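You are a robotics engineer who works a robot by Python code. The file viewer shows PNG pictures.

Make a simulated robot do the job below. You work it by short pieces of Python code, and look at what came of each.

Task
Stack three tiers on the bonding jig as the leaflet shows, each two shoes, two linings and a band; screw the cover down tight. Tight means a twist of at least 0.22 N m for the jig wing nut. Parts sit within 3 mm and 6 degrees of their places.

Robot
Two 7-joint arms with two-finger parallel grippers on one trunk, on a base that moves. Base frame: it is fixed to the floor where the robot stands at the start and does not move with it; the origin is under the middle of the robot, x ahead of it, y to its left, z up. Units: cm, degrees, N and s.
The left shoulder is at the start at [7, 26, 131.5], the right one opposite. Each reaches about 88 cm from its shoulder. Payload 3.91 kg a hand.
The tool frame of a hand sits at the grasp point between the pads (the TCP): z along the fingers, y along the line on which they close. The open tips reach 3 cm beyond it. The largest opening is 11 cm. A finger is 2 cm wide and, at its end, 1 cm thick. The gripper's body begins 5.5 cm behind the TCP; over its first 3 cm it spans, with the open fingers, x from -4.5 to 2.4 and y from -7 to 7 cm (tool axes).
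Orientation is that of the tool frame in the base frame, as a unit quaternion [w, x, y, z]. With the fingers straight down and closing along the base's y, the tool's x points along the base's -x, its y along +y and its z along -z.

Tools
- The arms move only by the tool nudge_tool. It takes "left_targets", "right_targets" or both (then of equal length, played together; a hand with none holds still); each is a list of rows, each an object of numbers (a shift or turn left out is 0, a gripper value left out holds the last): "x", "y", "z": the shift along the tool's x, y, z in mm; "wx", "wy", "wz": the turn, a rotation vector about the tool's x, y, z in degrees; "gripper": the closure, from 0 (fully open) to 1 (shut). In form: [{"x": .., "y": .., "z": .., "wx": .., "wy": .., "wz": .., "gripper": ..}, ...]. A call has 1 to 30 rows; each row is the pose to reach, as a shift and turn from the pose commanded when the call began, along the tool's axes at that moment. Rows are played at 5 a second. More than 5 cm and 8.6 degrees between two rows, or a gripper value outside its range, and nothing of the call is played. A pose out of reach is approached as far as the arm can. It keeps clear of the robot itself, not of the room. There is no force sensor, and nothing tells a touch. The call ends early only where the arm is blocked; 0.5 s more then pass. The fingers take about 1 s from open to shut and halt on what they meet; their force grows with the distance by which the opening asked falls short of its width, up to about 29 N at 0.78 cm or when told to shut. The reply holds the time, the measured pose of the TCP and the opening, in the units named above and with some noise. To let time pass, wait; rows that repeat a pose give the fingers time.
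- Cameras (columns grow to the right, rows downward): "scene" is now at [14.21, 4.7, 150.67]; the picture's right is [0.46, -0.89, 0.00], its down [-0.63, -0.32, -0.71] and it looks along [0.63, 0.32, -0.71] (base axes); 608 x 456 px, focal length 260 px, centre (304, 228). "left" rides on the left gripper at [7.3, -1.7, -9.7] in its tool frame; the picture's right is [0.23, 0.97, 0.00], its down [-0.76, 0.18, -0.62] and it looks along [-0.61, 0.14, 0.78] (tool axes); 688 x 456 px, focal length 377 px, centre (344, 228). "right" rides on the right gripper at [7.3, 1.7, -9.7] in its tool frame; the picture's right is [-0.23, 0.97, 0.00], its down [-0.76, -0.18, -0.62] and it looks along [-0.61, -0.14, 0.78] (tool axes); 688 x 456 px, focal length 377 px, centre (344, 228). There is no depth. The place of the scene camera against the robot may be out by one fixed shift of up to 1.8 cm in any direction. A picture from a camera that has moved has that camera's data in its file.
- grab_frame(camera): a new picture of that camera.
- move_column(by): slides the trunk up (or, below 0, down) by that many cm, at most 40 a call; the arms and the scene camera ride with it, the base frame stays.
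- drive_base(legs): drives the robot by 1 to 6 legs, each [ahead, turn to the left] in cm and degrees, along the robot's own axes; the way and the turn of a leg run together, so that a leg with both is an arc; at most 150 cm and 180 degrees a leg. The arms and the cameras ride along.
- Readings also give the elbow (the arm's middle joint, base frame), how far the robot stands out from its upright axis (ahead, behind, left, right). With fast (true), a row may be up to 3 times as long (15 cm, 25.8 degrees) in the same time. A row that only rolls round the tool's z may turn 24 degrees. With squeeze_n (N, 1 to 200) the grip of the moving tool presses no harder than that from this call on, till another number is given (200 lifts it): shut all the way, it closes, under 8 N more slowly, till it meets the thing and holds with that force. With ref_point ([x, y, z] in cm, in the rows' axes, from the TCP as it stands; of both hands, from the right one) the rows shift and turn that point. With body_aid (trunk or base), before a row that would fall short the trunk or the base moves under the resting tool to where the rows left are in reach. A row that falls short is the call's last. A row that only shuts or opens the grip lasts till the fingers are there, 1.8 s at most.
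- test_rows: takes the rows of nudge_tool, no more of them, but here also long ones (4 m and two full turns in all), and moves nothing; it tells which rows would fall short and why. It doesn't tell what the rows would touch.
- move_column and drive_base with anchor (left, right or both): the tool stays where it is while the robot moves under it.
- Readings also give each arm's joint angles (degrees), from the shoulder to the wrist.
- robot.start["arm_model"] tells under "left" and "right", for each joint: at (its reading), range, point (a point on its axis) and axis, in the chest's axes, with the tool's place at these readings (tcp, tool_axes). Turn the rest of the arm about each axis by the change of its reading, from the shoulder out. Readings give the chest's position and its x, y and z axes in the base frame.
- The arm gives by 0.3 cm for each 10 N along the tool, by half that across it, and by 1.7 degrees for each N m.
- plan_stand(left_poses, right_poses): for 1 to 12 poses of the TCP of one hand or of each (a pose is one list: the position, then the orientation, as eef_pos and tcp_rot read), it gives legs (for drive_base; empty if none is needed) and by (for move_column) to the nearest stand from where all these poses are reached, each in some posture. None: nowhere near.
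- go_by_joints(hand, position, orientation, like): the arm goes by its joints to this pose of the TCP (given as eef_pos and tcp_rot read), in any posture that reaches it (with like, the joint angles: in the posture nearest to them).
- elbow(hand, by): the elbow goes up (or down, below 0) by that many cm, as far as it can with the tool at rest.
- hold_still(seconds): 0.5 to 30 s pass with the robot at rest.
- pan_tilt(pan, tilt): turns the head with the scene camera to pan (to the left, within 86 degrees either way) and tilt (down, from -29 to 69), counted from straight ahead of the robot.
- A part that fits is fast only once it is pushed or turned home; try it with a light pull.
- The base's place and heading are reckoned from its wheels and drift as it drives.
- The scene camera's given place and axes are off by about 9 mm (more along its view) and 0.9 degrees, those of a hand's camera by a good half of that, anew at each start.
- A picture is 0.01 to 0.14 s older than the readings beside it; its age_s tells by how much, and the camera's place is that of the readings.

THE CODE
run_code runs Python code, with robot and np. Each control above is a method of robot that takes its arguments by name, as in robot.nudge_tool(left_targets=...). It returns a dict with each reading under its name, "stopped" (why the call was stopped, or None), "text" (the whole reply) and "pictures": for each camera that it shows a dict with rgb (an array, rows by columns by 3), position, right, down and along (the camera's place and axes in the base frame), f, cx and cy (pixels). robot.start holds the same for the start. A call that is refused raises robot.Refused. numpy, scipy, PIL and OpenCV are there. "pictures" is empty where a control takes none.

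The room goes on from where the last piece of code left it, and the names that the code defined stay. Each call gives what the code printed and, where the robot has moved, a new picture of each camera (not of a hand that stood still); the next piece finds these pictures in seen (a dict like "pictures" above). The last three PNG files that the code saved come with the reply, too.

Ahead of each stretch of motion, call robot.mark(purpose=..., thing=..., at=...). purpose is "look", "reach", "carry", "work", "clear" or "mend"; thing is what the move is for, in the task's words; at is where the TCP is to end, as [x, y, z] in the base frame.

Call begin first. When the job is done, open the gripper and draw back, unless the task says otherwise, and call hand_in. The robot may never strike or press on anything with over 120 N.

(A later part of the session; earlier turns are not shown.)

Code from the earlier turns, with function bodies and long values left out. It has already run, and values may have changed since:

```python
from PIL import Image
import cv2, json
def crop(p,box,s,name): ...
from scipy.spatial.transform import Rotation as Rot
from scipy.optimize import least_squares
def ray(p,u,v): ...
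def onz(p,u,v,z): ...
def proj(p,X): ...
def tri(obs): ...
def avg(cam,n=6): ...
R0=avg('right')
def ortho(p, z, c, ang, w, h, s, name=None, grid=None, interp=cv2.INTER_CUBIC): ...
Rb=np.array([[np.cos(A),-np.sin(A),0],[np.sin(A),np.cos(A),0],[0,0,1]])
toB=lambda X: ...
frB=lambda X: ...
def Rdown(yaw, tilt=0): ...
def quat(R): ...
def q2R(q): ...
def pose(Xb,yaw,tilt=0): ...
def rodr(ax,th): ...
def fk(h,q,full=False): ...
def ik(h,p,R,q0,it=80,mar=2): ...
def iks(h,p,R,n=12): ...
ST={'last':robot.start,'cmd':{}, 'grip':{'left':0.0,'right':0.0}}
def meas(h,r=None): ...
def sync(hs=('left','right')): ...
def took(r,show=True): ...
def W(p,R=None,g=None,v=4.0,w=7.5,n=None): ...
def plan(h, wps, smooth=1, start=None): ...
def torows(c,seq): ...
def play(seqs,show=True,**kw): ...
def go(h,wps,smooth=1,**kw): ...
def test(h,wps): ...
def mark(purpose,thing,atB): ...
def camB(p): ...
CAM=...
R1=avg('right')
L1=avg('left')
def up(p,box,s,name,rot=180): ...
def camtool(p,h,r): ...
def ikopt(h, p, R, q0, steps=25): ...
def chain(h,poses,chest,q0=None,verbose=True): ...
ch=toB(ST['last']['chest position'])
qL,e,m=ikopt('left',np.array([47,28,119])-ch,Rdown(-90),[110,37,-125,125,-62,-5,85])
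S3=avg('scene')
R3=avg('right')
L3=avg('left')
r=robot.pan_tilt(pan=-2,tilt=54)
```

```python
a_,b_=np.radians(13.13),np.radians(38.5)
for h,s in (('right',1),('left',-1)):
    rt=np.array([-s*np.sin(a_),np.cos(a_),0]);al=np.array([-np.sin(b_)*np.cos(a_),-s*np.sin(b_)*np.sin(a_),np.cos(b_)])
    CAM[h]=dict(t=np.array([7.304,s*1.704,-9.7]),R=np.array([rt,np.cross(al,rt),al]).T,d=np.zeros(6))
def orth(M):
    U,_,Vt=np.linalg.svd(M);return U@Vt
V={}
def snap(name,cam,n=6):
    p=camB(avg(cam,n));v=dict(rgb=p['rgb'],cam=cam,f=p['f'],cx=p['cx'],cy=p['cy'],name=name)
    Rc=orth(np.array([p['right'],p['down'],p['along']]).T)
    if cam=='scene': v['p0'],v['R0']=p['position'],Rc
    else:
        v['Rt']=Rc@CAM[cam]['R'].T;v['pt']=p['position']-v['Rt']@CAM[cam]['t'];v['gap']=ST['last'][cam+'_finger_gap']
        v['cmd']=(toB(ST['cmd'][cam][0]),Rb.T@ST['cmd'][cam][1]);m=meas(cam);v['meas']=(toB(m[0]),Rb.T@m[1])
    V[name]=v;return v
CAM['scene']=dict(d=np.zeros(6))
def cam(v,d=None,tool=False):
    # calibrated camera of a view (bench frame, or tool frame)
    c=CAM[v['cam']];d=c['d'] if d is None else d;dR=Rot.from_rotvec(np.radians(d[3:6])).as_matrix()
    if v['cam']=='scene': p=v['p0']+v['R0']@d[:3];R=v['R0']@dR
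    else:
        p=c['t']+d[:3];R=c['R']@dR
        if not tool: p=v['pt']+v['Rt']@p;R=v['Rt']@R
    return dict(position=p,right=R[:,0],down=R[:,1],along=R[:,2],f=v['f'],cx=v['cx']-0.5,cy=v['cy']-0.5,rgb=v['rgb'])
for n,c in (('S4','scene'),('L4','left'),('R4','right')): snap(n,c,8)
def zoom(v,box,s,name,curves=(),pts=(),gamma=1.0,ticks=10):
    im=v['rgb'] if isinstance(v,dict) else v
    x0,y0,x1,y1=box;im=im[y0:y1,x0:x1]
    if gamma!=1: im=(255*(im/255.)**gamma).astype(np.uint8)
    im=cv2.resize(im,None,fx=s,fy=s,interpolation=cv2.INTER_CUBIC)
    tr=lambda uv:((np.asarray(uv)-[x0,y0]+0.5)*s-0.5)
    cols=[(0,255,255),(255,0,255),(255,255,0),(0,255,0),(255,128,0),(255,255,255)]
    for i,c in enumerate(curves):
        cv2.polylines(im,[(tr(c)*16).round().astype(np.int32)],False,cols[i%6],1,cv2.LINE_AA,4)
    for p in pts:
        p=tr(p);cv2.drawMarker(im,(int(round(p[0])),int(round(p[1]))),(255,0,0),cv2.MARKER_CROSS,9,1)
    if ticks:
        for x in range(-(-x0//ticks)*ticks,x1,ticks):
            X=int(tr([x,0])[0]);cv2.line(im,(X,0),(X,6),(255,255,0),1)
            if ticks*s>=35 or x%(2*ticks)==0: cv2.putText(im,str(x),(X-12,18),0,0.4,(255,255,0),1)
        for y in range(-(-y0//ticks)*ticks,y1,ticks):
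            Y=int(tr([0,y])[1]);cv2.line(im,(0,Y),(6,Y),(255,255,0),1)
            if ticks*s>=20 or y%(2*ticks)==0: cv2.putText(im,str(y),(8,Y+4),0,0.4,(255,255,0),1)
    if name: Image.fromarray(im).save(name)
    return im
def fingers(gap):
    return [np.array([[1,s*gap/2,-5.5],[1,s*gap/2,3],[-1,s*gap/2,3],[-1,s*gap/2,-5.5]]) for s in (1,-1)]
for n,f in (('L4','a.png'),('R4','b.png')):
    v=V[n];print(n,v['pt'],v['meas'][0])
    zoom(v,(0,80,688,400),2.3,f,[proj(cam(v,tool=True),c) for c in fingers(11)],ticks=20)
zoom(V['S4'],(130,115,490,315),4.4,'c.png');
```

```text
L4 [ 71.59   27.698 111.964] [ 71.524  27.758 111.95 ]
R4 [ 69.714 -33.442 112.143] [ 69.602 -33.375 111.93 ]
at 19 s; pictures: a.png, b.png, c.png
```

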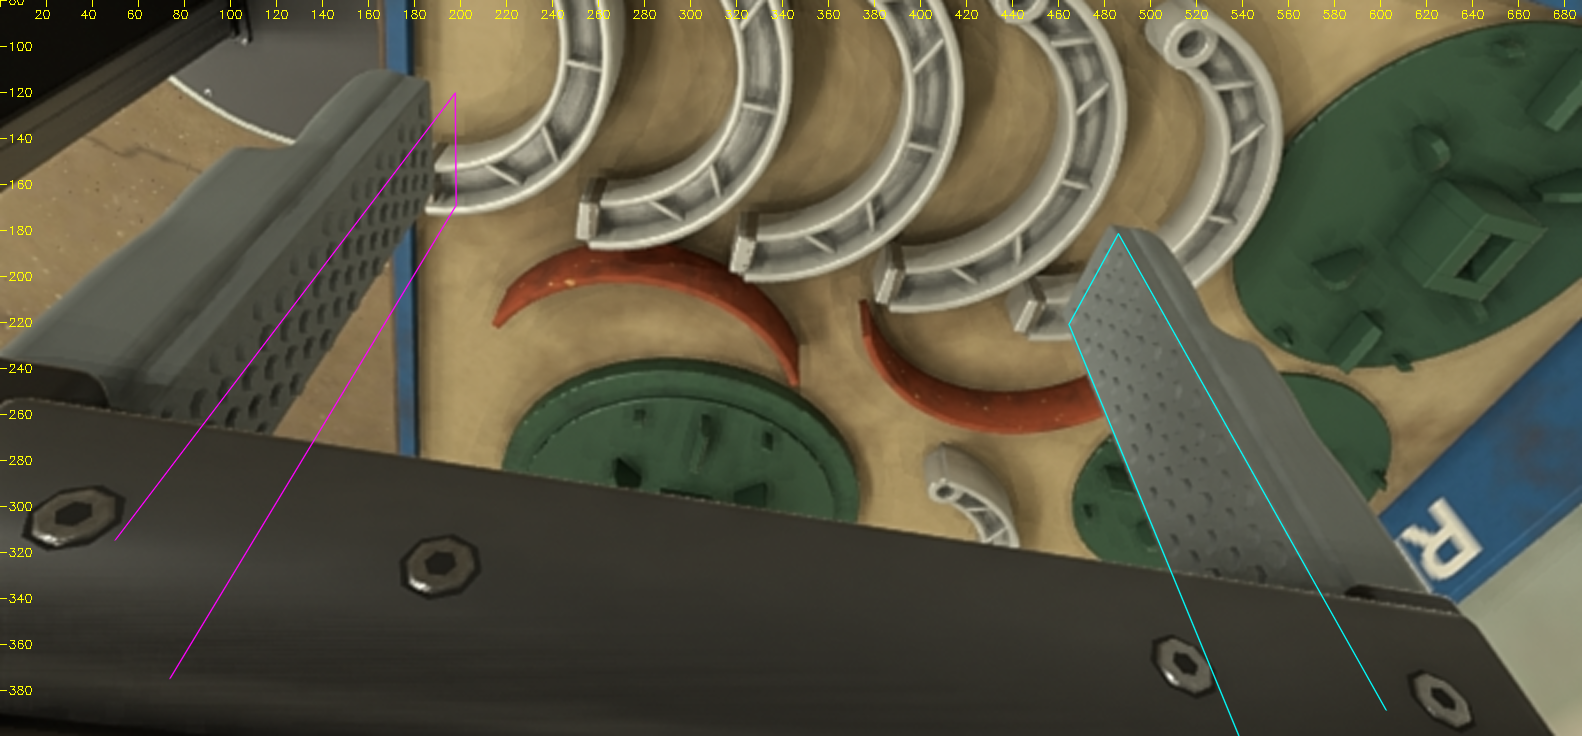

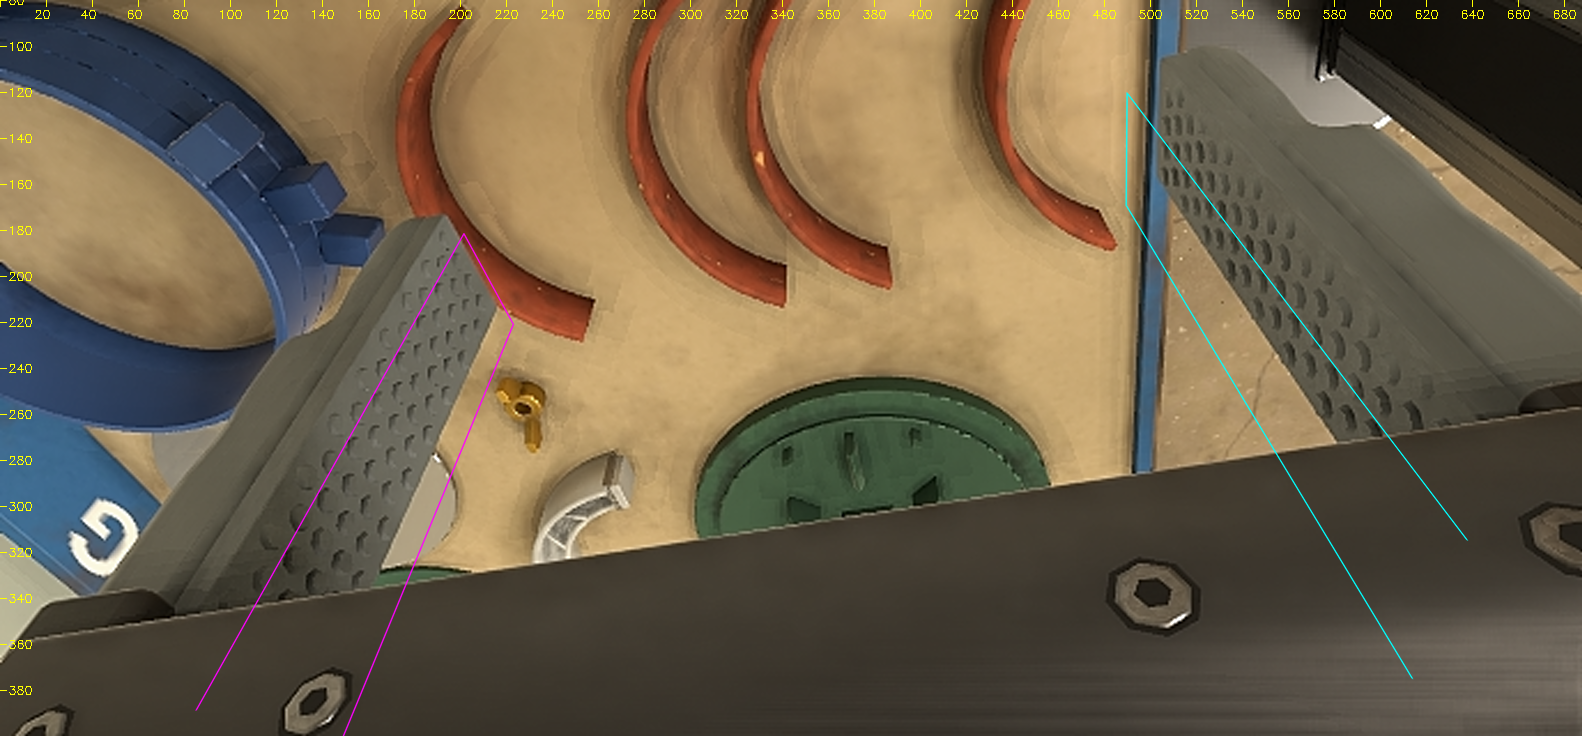

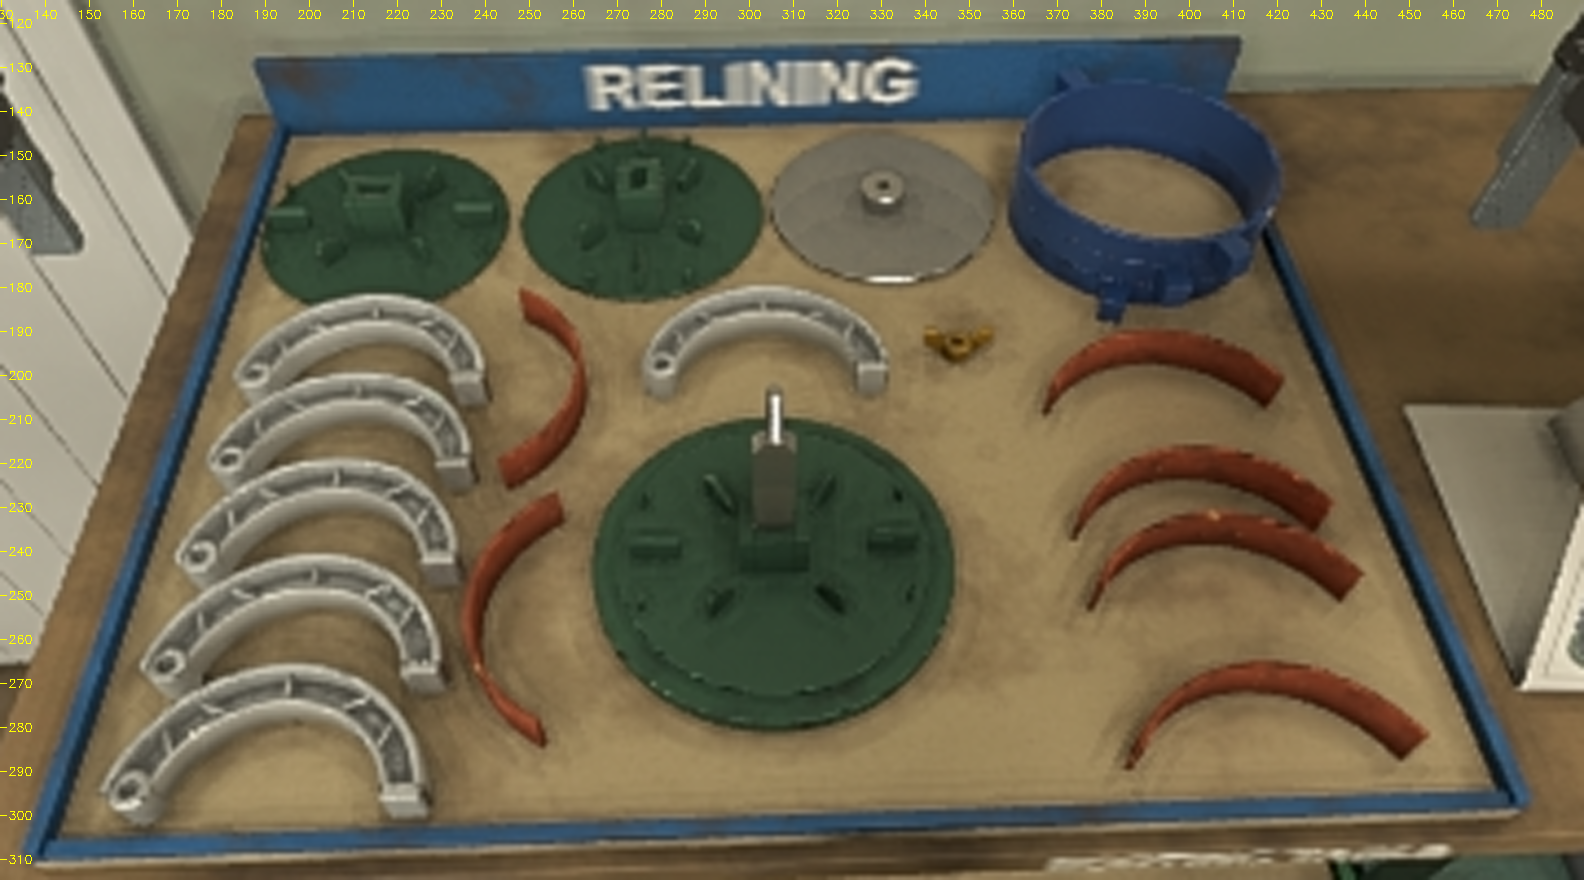

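```python
def tiles(items,name,s=8,half=20,ncol=4,gamma=0.8):
    ims=[]
    for v,u,w in items:
        im=cv2.copyMakeBorder(v['rgb'],0,40,0,40,cv2.BORDER_CONSTANT);x0=max(0,int(u)-half);y0=max(0,int(w)-half)
        ims.append(zoom(im,(x0,y0,x0+2*half,y0+2*half),s,None,gamma=gamma,ticks=5 if s>=7 else 10))
    while len(ims)%ncol: ims.append(ims[0]*0)
    Image.fromarray(np.vstack([np.hstack(ims[i:i+ncol]) for i in range(0,len(ims),ncol)])).save(name)
Lv,Rv=V['L4'],V['R4']
tiles([(Lv,32,304),(Lv,191,326),(Lv,514,369),(Lv,626,384),(Rv,14,402),(Rv,137,386),(Rv,501,339),(Rv,675,313)],'a.png',9,20)
tiles([(L1,175,140),(L1,480,205),(R0,200,200),(R1,520,135)],'b.png',8,42,2)
```

```text
at 19 s; pictures: a.png, b.png
```

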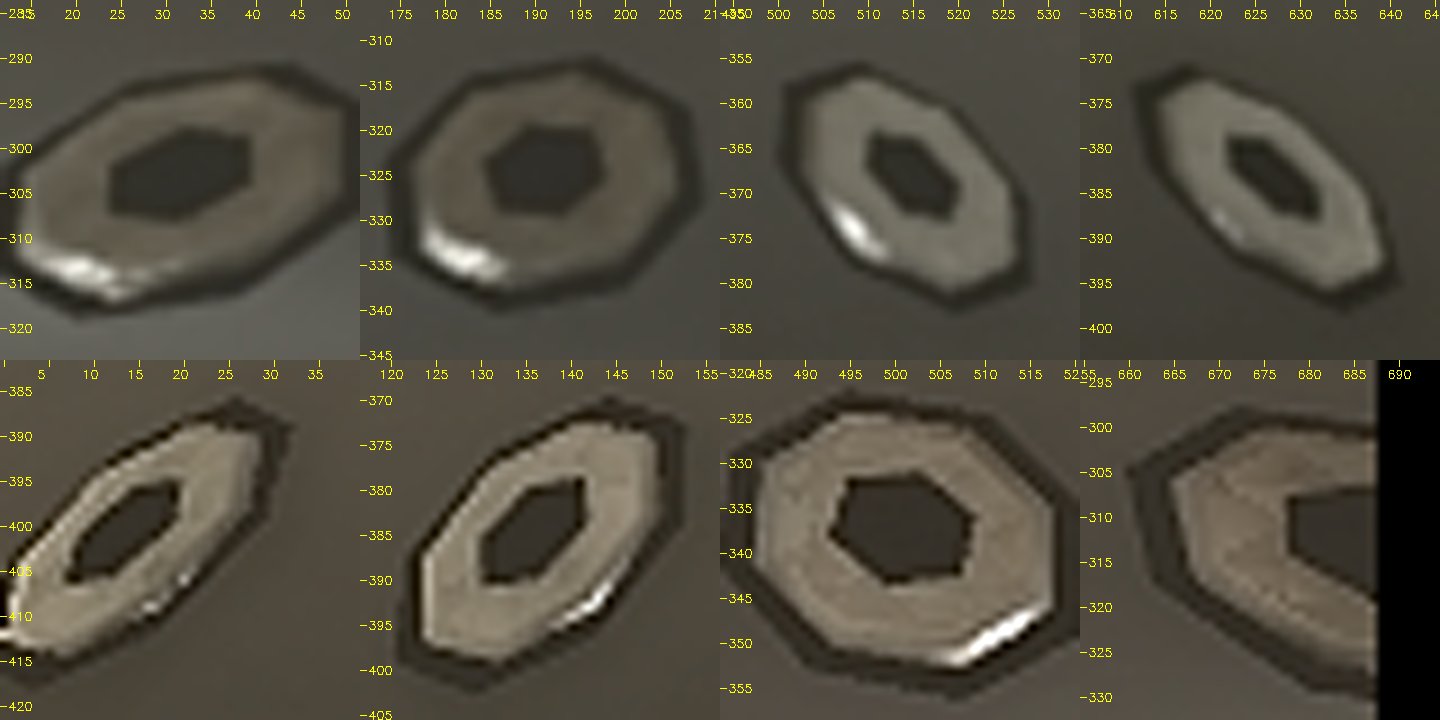

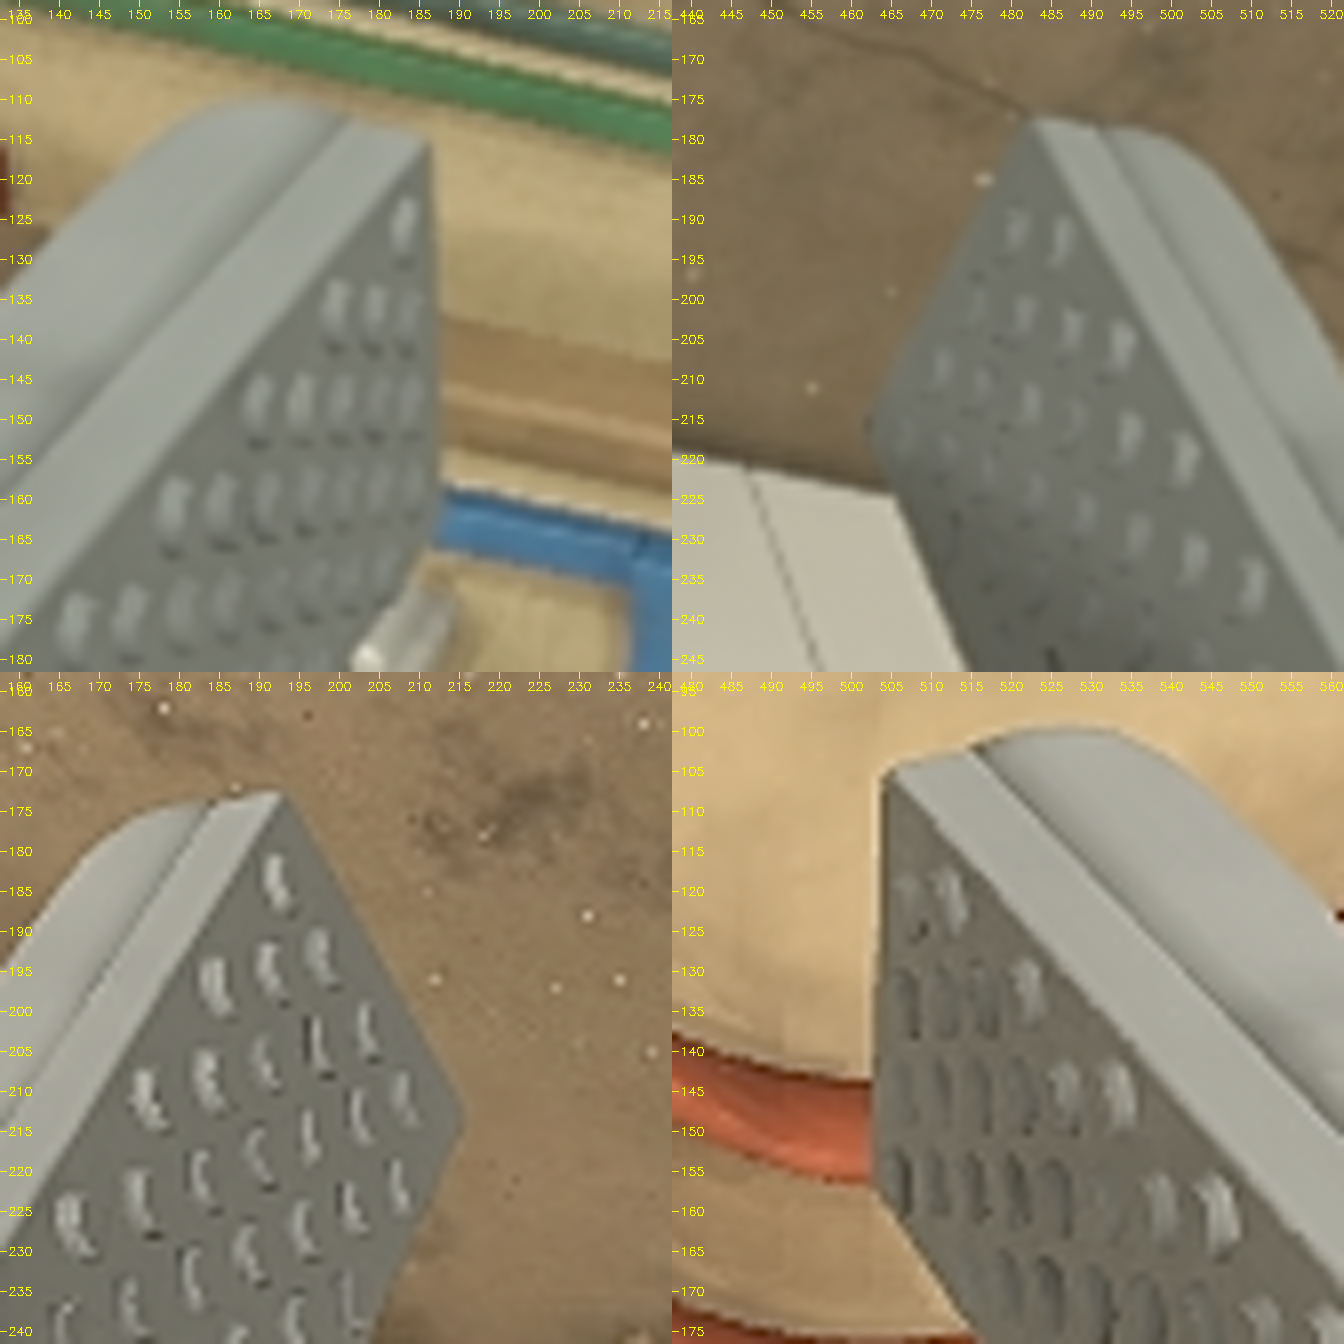

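```python
from scipy.ndimage import map_coordinates, gaussian_filter
def edge_search(img,uv,nrm,rad=4,sig=0.7,pol=None,wt=None,tang=1.5):
    # strongest colour edge along the normals; returns offsets (px), strengths
    ts=np.arange(-rad-1,rad+1.01,0.25);tg=np.stack([-nrm[:,1],nrm[:,0]],1)
    prof=0
    for a in (-tang,0,tang):
        P=uv[:,None,:]+ts[None,:,None]*nrm[:,None,:]+a*tg[:,None,:]
        prof=prof+np.stack([map_coordinates(img[...,c],[P[...,1],P[...,0]],order=1,mode='nearest') for c in range(img.shape[2])],-1)/3
    from scipy.ndimage import gaussian_filter1d
    g=gaussian_filter1d(prof,sig*4,axis=1,order=1)*4
    if wt is not None: m=np.maximum((g@np.asarray(wt,float))*(1 if pol is None else pol),0) if pol is not None else np.abs(g@np.asarray(wt,float))
    else: m=np.linalg.norm(g,axis=2)
    mm=m*np.exp(-0.5*(ts/(1.2*rad))**2);mm[:,:4]=0;mm[:,-4:]=0
    i=mm.argmax(1);k=np.arange(len(i))
    for _ in range(4): i=np.clip(i+(m[k,np.minimum(i+1,len(ts)-1)]>m[k,i]).astype(int)-(m[k,np.maximum(i-1,0)]>m[k,i]).astype(int),1,len(ts)-2)
    a,b,c=m[k,i-1],m[k,i],m[k,i+1];den=a-2*b+c
    off=ts[i]+0.25*np.clip(np.where(den<-1e-9,0.5*(a-c)/np.where(den<-1e-9,den,-1),0),-1,1)
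    return off,np.where(np.abs(off)<=rad,b,0)
def line_pts(img,a,b,n=12,rad=3):
    a,b=np.array(a,float),np.array(b,float);t=(b-a)/np.linalg.norm(b-a);nr=np.array([-t[1],t[0]])
    uv=a+np.linspace(0.08,0.95,n)[:,None]*(b-a);off,s=edge_search(img.astype(float),uv,np.tile(nr,(n,1)),rad)
    return (uv+off[:,None]*nr)[s>2]
GC={'left':dict(c=[(186.3,114.8),(187.8,165),(482.5,176.8),(461.5,216.5)],s=[(31.5,302.9),(191,324.5),(515,368.2),(627,383.3)]),
    'right':dict(c=[(193,172.3),(215.7,212.8),(504,105),(502.6,157.5)],s=[(13.6,400.7),(135.7,384.7),(500.7,337.3),(686.5,313)])}
GC['left']['e']=[line_pts(L1['rgb'],(186.3,114.8),(66,258)),line_pts(L3['rgb'],(187.8,165),(116,268)),line_pts(L1['rgb'],(482.5,176.8),(571,334)),line_pts(L1['rgb'],(461.5,216.5),(507,327))]
GC['right']['e']=[line_pts(R1['rgb'],(193,172.3),(93,342)),line_pts(R0['rgb'],(215.7,212.8),(164,334)),line_pts(R1['rgb'],(504,105),(642,261)),line_pts(R3['rgb'],(502.6,157.5),(582,271))]
def grip_res(h,d,g):
    w,zt,hg,sx,sz,y1,y2,w2=g;c=cam(V['L4' if h=='left' else 'R4'],d,True);o=GC[h];res=[]
    C=np.array([[w,-hg,zt],[-w,-hg,zt],[w,hg,zt],[-w,hg,zt]])
    res+=list(((proj(c,C)-o['c'])/0.7).ravel())
    e=(proj(c,[[sx,y,sz] for y in (-y2,-y1,y1,y2)])-o['s'])/0.4
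    if h=='right': e[3,0]*=0.3
    res+=list(e.ravel())
    for k in range(4):
        a=proj(c,C[k]);b=proj(c,[np.sign(C[k,0])*w2,C[k,1],zt-6]);t=(b-a)/np.linalg.norm(b-a)
        res+=list(((o['e'][k]-a)@[-t[1],t[0]])/1.0)
    return res
G0=np.array([1,3,5.5,2.4,-6,2.5,4.5,1]);GS=np.array([0.1,0.3,0.03,0.5,1,2,2,0.1])
def f(x):
    return np.r_[grip_res('left',x[:6],x[12:]),grip_res('right',x[6:12],x[12:]),x[:12]/np.tile([.3,.3,.3,.4,.4,.4],2),(x[12:]-G0)/GS]
s=least_squares(f,np.r_[np.zeros(12),G0],loss='soft_l1');print(s.x[:6],s.x[6:12],s.x[12:],s.cost);print(np.sqrt(np.diag(np.linalg.inv(s.jac.T@s.jac))))
print(np.array(grip_res('left',s.x[:6],s.x[12:])).round(1));print(np.array(grip_res('right',s.x[6:12],s.x[12:])).round(1))
```

```text
[-0.277  0.329 -0.057  0.216 -0.072  0.199] [-0.727 -0.171  0.498 -0.299 -0.278  0.028] [ 0.969  2.807  5.513  2.347 -6.47   2.48   4.517  0.966] 10.781091377332794
[0.048 0.022 0.229 0.14  0.085 0.054 0.046 0.022 0.228 0.138 0.089 0.049 0.011 0.233 0.033 0.038 0.228 0.023 0.042 0.01 ]
[-0.   0.1 -0.1 -1.8 -0.1  0.2  0.2 -0.1  0.3  0.3 -0.3 -0.1 -0.1 -0.1  0.4 -0.1  0.  -0.   0.  -0.   0.   0.  -0.  -0.  -0.1 -0.2 -0.3 -0.   0.2  0.3  0.2
 -0.3  0.3 -0.1  0.2 -0.4  0.2 -0.2  0.2  0.3  0.2  0.1  0.1  0.2  0.   0.  -0.  -0.1  0.   0.1 -0.2 -0.2  0.  -0.1 -0.2 -0.2 -0.1 -0.2 -0.1 -0.2 -0.2 -0.2
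 -0.2 -0.2]
[-0.1  0.2  0.5  1.3  0.5 -0.4  0.2 -0.8 -0.1 -0.1  0.3  0.1 -0.  -0.1  0.1  0.1  0.  -0.  -0.  -0.  -0.1  0.   0.  -0.1  0.1  0.  -0.1 -0.1 -0.1  0.1  0.2
  0.   0.7  0.3  0.2  0.2 -0.9 -2.1 -0.8 -0.2 -0.1 -0.1 -0.2 -0.1 -0.2  0.1 -0.1 -0.2  0.   0.   0.  -0.1 -0.1  0.   0.  -0.1 -0.1 -0.1 -0.  -0.1  0.1  0.1
  0. ]
at 19 s; pictures: none, as the robot has not moved
```

```python
GS[1]=0.02
s=least_squares(f,s.x,loss='soft_l1');print(s.x[:6],s.x[6:12],s.x[12:]);XG=s.x.copy()
CAM['left']['d']=s.x[:6].copy();CAM['right']['d']=s.x[6:12].copy()
for n,pp in (('L4',[(20,255),(320,300),(620,344)]),('R4',[(30,355),(350,305),(670,260)])):
    c=cam(V[n],tool=True)
    for u,v in pp:
        off,_=edge_search(V[n]['rgb'].astype(float),np.array([[u,v]],float),np.array([[0,1.]]),4);d=ray(c,u,v+off[0]);print(n,c['position']+d*(2.3-c['position'][0])/d[0])
zoom(V['L4'],(160,0,570,330),3.6,'a.png');zoom(V['R4'],(140,0,520,330),3.6,'b.png');
```

```text
[-0.27   0.328  0.118  0.223 -0.071  0.201] [-0.72  -0.169  0.674 -0.293 -0.279  0.027] [ 0.97   2.998  5.519  2.349 -6.291  2.483  4.522  0.967]
L4 [ 2.3   -5.204 -5.43 ]
L4 [ 2.3   -0.682 -5.425]
L4 [ 2.3    4.992 -5.432]
R4 [ 2.3   -4.939 -5.426]
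R4 [ 2.3    0.606 -5.427]
R4 [ 2.3    4.888 -5.431]
at 19 s; pictures: a.png, b.png
```

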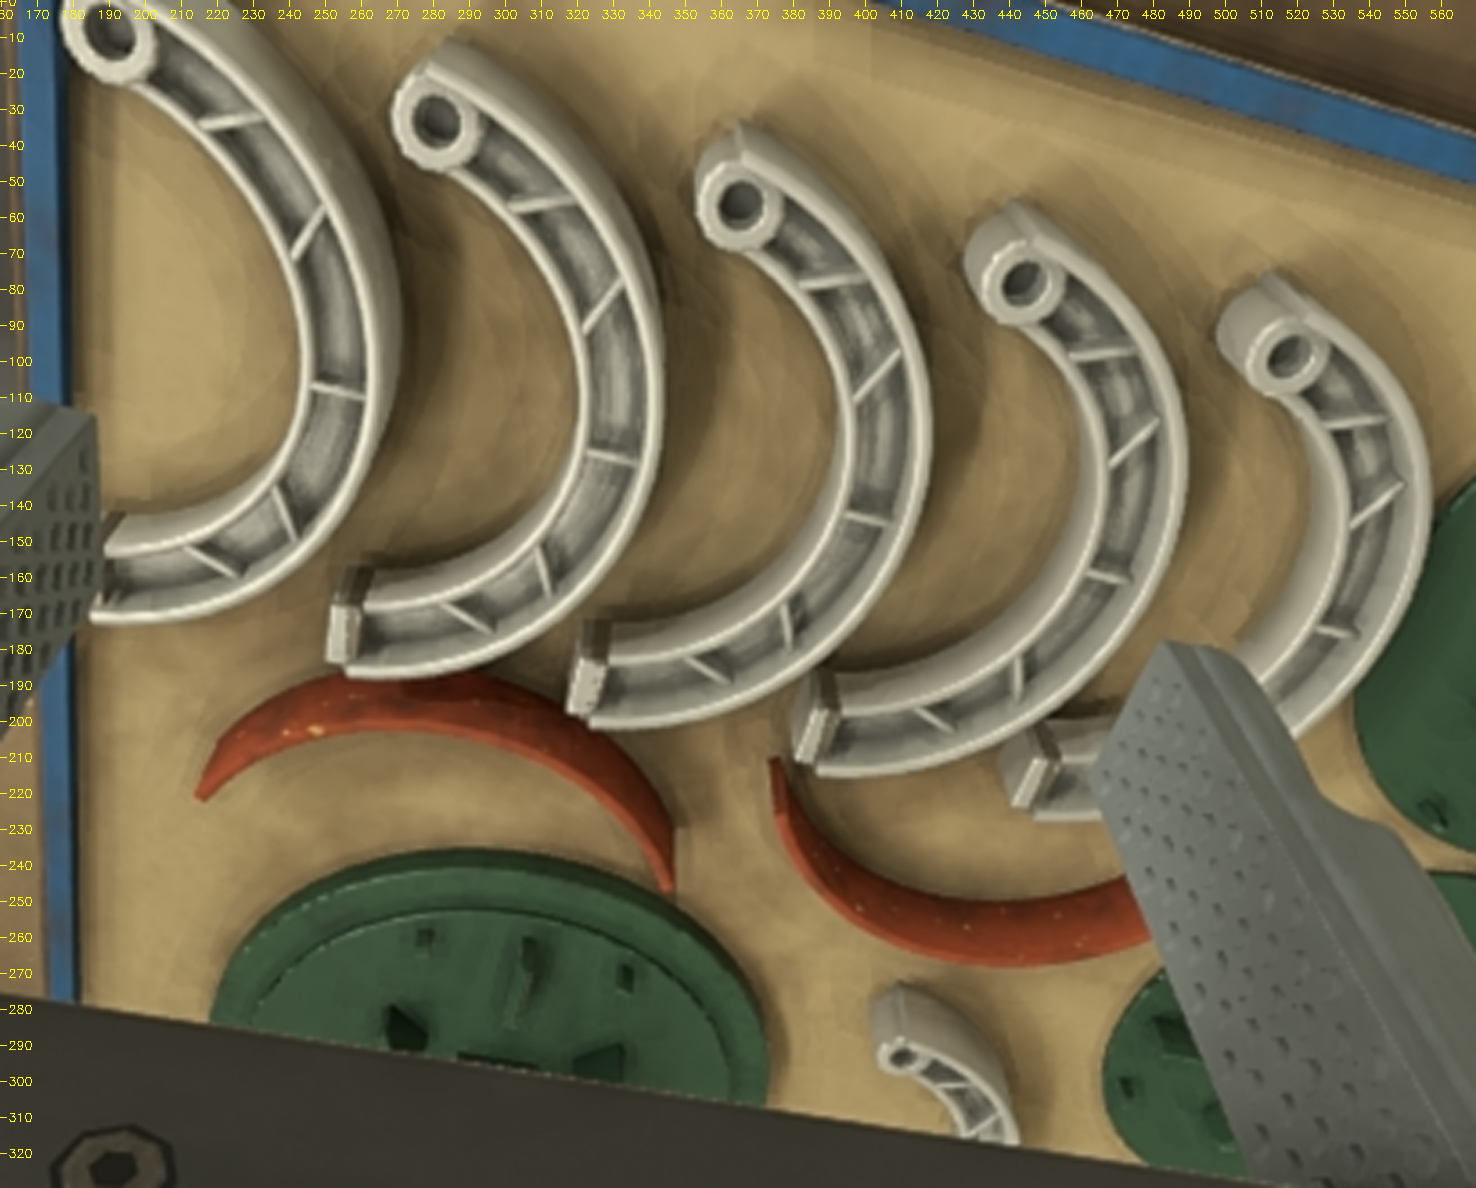

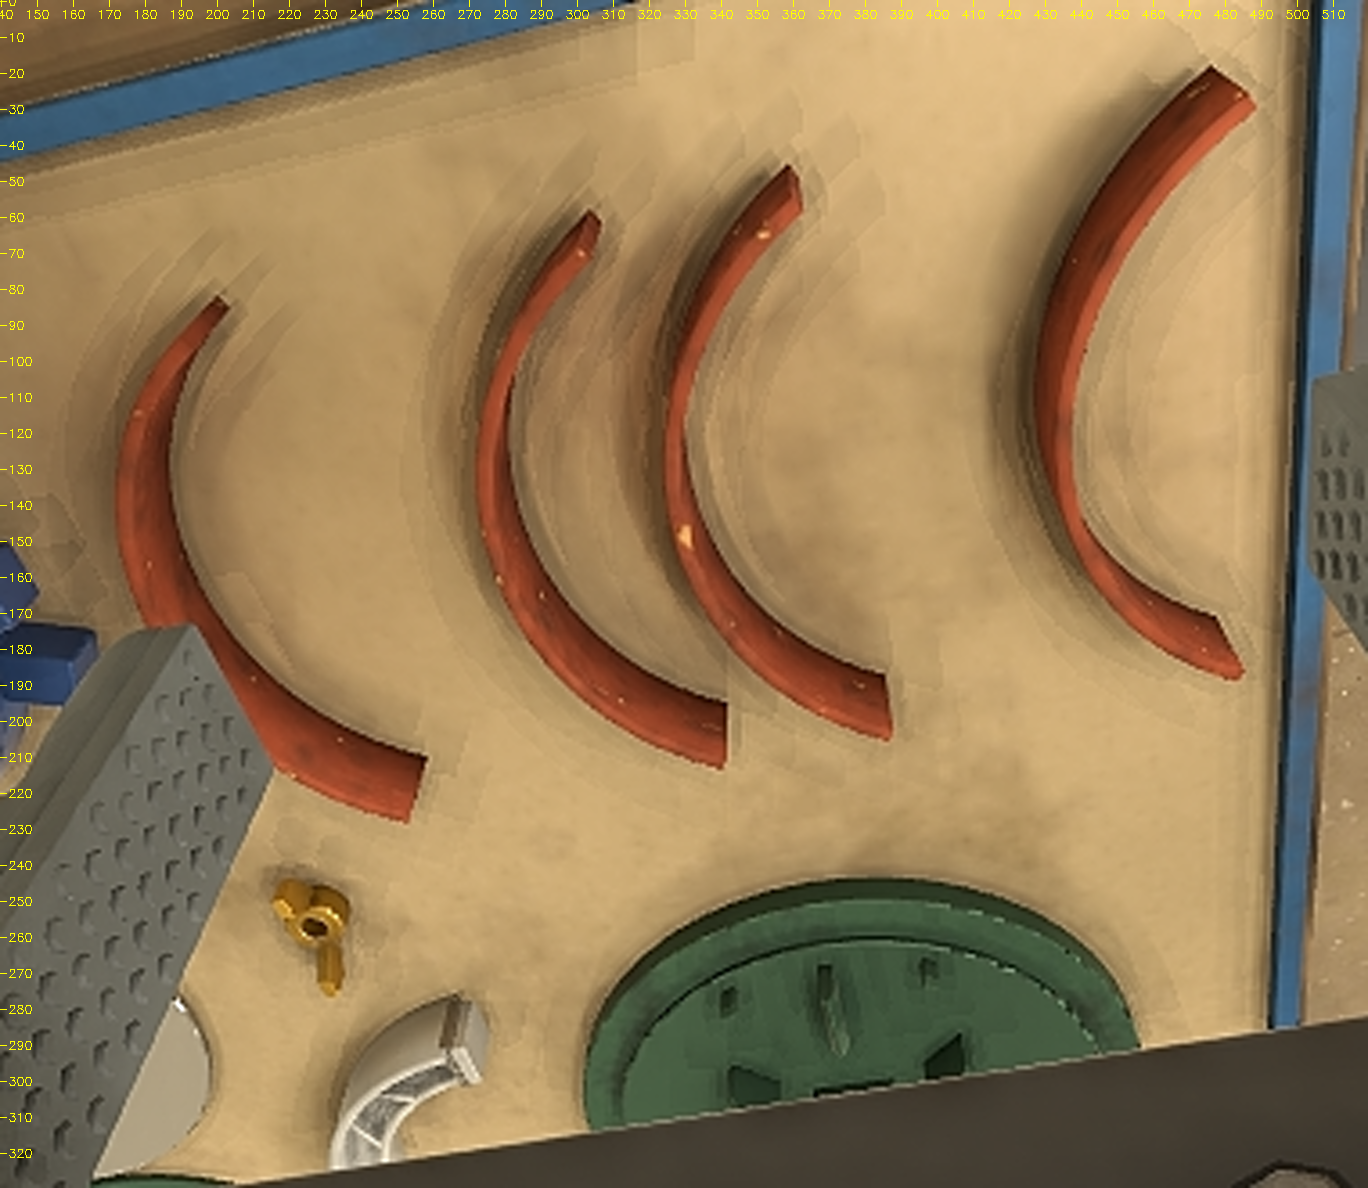

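```python
eyesL=[(192.5,10.3),(281.5,32.5),(365,55.8),(443.5,77.8),(518.3,98.3),(410,293.3)]
eyesS=[(159,294.3),(167.4,265.5),(175.3,240.8),(182,219),(188,199.7),(280.3,197.5)]
tracks=[{'L4':a,'S4':b} for a,b in zip(eyesL,eyesS)]
tracks+=[{'R4':(227.3,257.5),'S4':(347.3,193.5)},{'R4':(258,210.2),'S4':(367.8,209)},{'R4':(341.5,195),'S4':(374.3,237.6)},{'R4':(385.5,187),'S4':(377.8,253.2)},{'R4':(477.5,171),'S4':(386.5,289.8)},
 {'R4':(487.5,29.5),'S4':(453.8,281.5)},{'R4':(330,148.7),'S4':(406,232)},{'L4':(247.5,202.5),'S4':(238.5,266.5)},{'L4':(216,222),'S4':(253.5,283.5)}]
def f2(x):
    res=[]
    for i,t in enumerate(tracks):
        X=x[6+3*i:9+3*i]
        for n,uv in t.items(): res+=list((proj(cam(V[n],x[:6] if n=='S4' else None),X)-uv)/0.5)
    z=x[6:24].reshape(6,3)[:,2];res+=list((z-z.mean())/0.02)
    z=x[6:].reshape(-1,3)[7:11,2];res+=list((z-z.mean())/0.02)
    res.append((x[6:].reshape(-1,3)[0,2]-z.mean()-2.4)/0.3)
    return np.r_[res,x[:6]/[1,1,1,.7,.7,.7]]
X0=[tri([(cam(V[n]),*uv) for n,uv in t.items()])[0] for t in tracks]
s=least_squares(f2,np.r_[np.zeros(6),np.ravel(X0)],loss='soft_l1');print(s.x[:6],s.cost);print(s.x[6:].reshape(-1,3));print(s.fun.round(1))
CAM['scene']['d']=s.x[:6].copy();PT=s.x[6:].reshape(-1,3)
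```

```text
[-0.469 -0.315  0.308 -0.068  0.344  0.407] 13.23689900433844
[[ 60.886  27.979  91.296]
 [ 67.167  27.976  91.295]
 [ 73.494  27.809  91.295]
 [ 79.872  27.64   91.296]
 [ 86.358  27.501  91.296]
 [ 85.628   3.418  91.297]
 [ 87.823 -14.673  90.234]
 [ 82.426 -19.473  89.333]
 [ 73.455 -19.304  89.332]
 [ 68.97  -19.211  89.333]
 [ 60.014 -18.99   89.335]
 [ 59.912 -32.232  92.312]
 [ 72.808 -25.964  92.196]
 [ 65.878  12.451  91.523]
 [ 62.814   8.976  91.05 ]]
[-0.3 -0.2  0.6 -2.5 -0.   0.1 -0.3 -0.1  0.1  0.2 -0.6  0.5  0.1  0.1 -0.2  0.6 -0.  -0.   0.  -0.1  0.3  0.   0.2  1.6  0.3 -0.3 -0.2 -1.9 -0.1  0.1  0.1
  0.4  0.1  0.1  0.1 -0.3 -0.2  0.2  0.4  0.5 -0.1 -0.3 -0.6  0.3 -0.1  0.1  0.3  0.2  0.1 -0.1 -0.2 -0.5  0.3  0.3 -0.5  1.1 -0.4 -0.5  0.8 -6.2 -0.  -0.
 -0.   0.   0.   0.1 -0.  -0.1 -0.   0.1 -1.5 -0.5 -0.3  0.3 -0.1  0.5  0.6]
at 19 s; pictures: none, as the robot has not moved
```

```python
ortho(cam(V['L4']),91.4,(70,22),0,20,24,50,'a.png',grid=1)
ortho(cam(V['S4']),90.4,(72,-3),0,24,24,45,'b.png',grid=1)
a=ortho(cam(V['L4']),90.4,(72,-3),0,24,24,32,None,grid=1);b=ortho(cam(V['R4']),90.4,(72,-3),0,24,24,32,None,grid=1)
Image.fromarray(np.hstack([a,b])).save('c.png')
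```

```text
at 19 s; pictures: a.png, b.png, c.png
```

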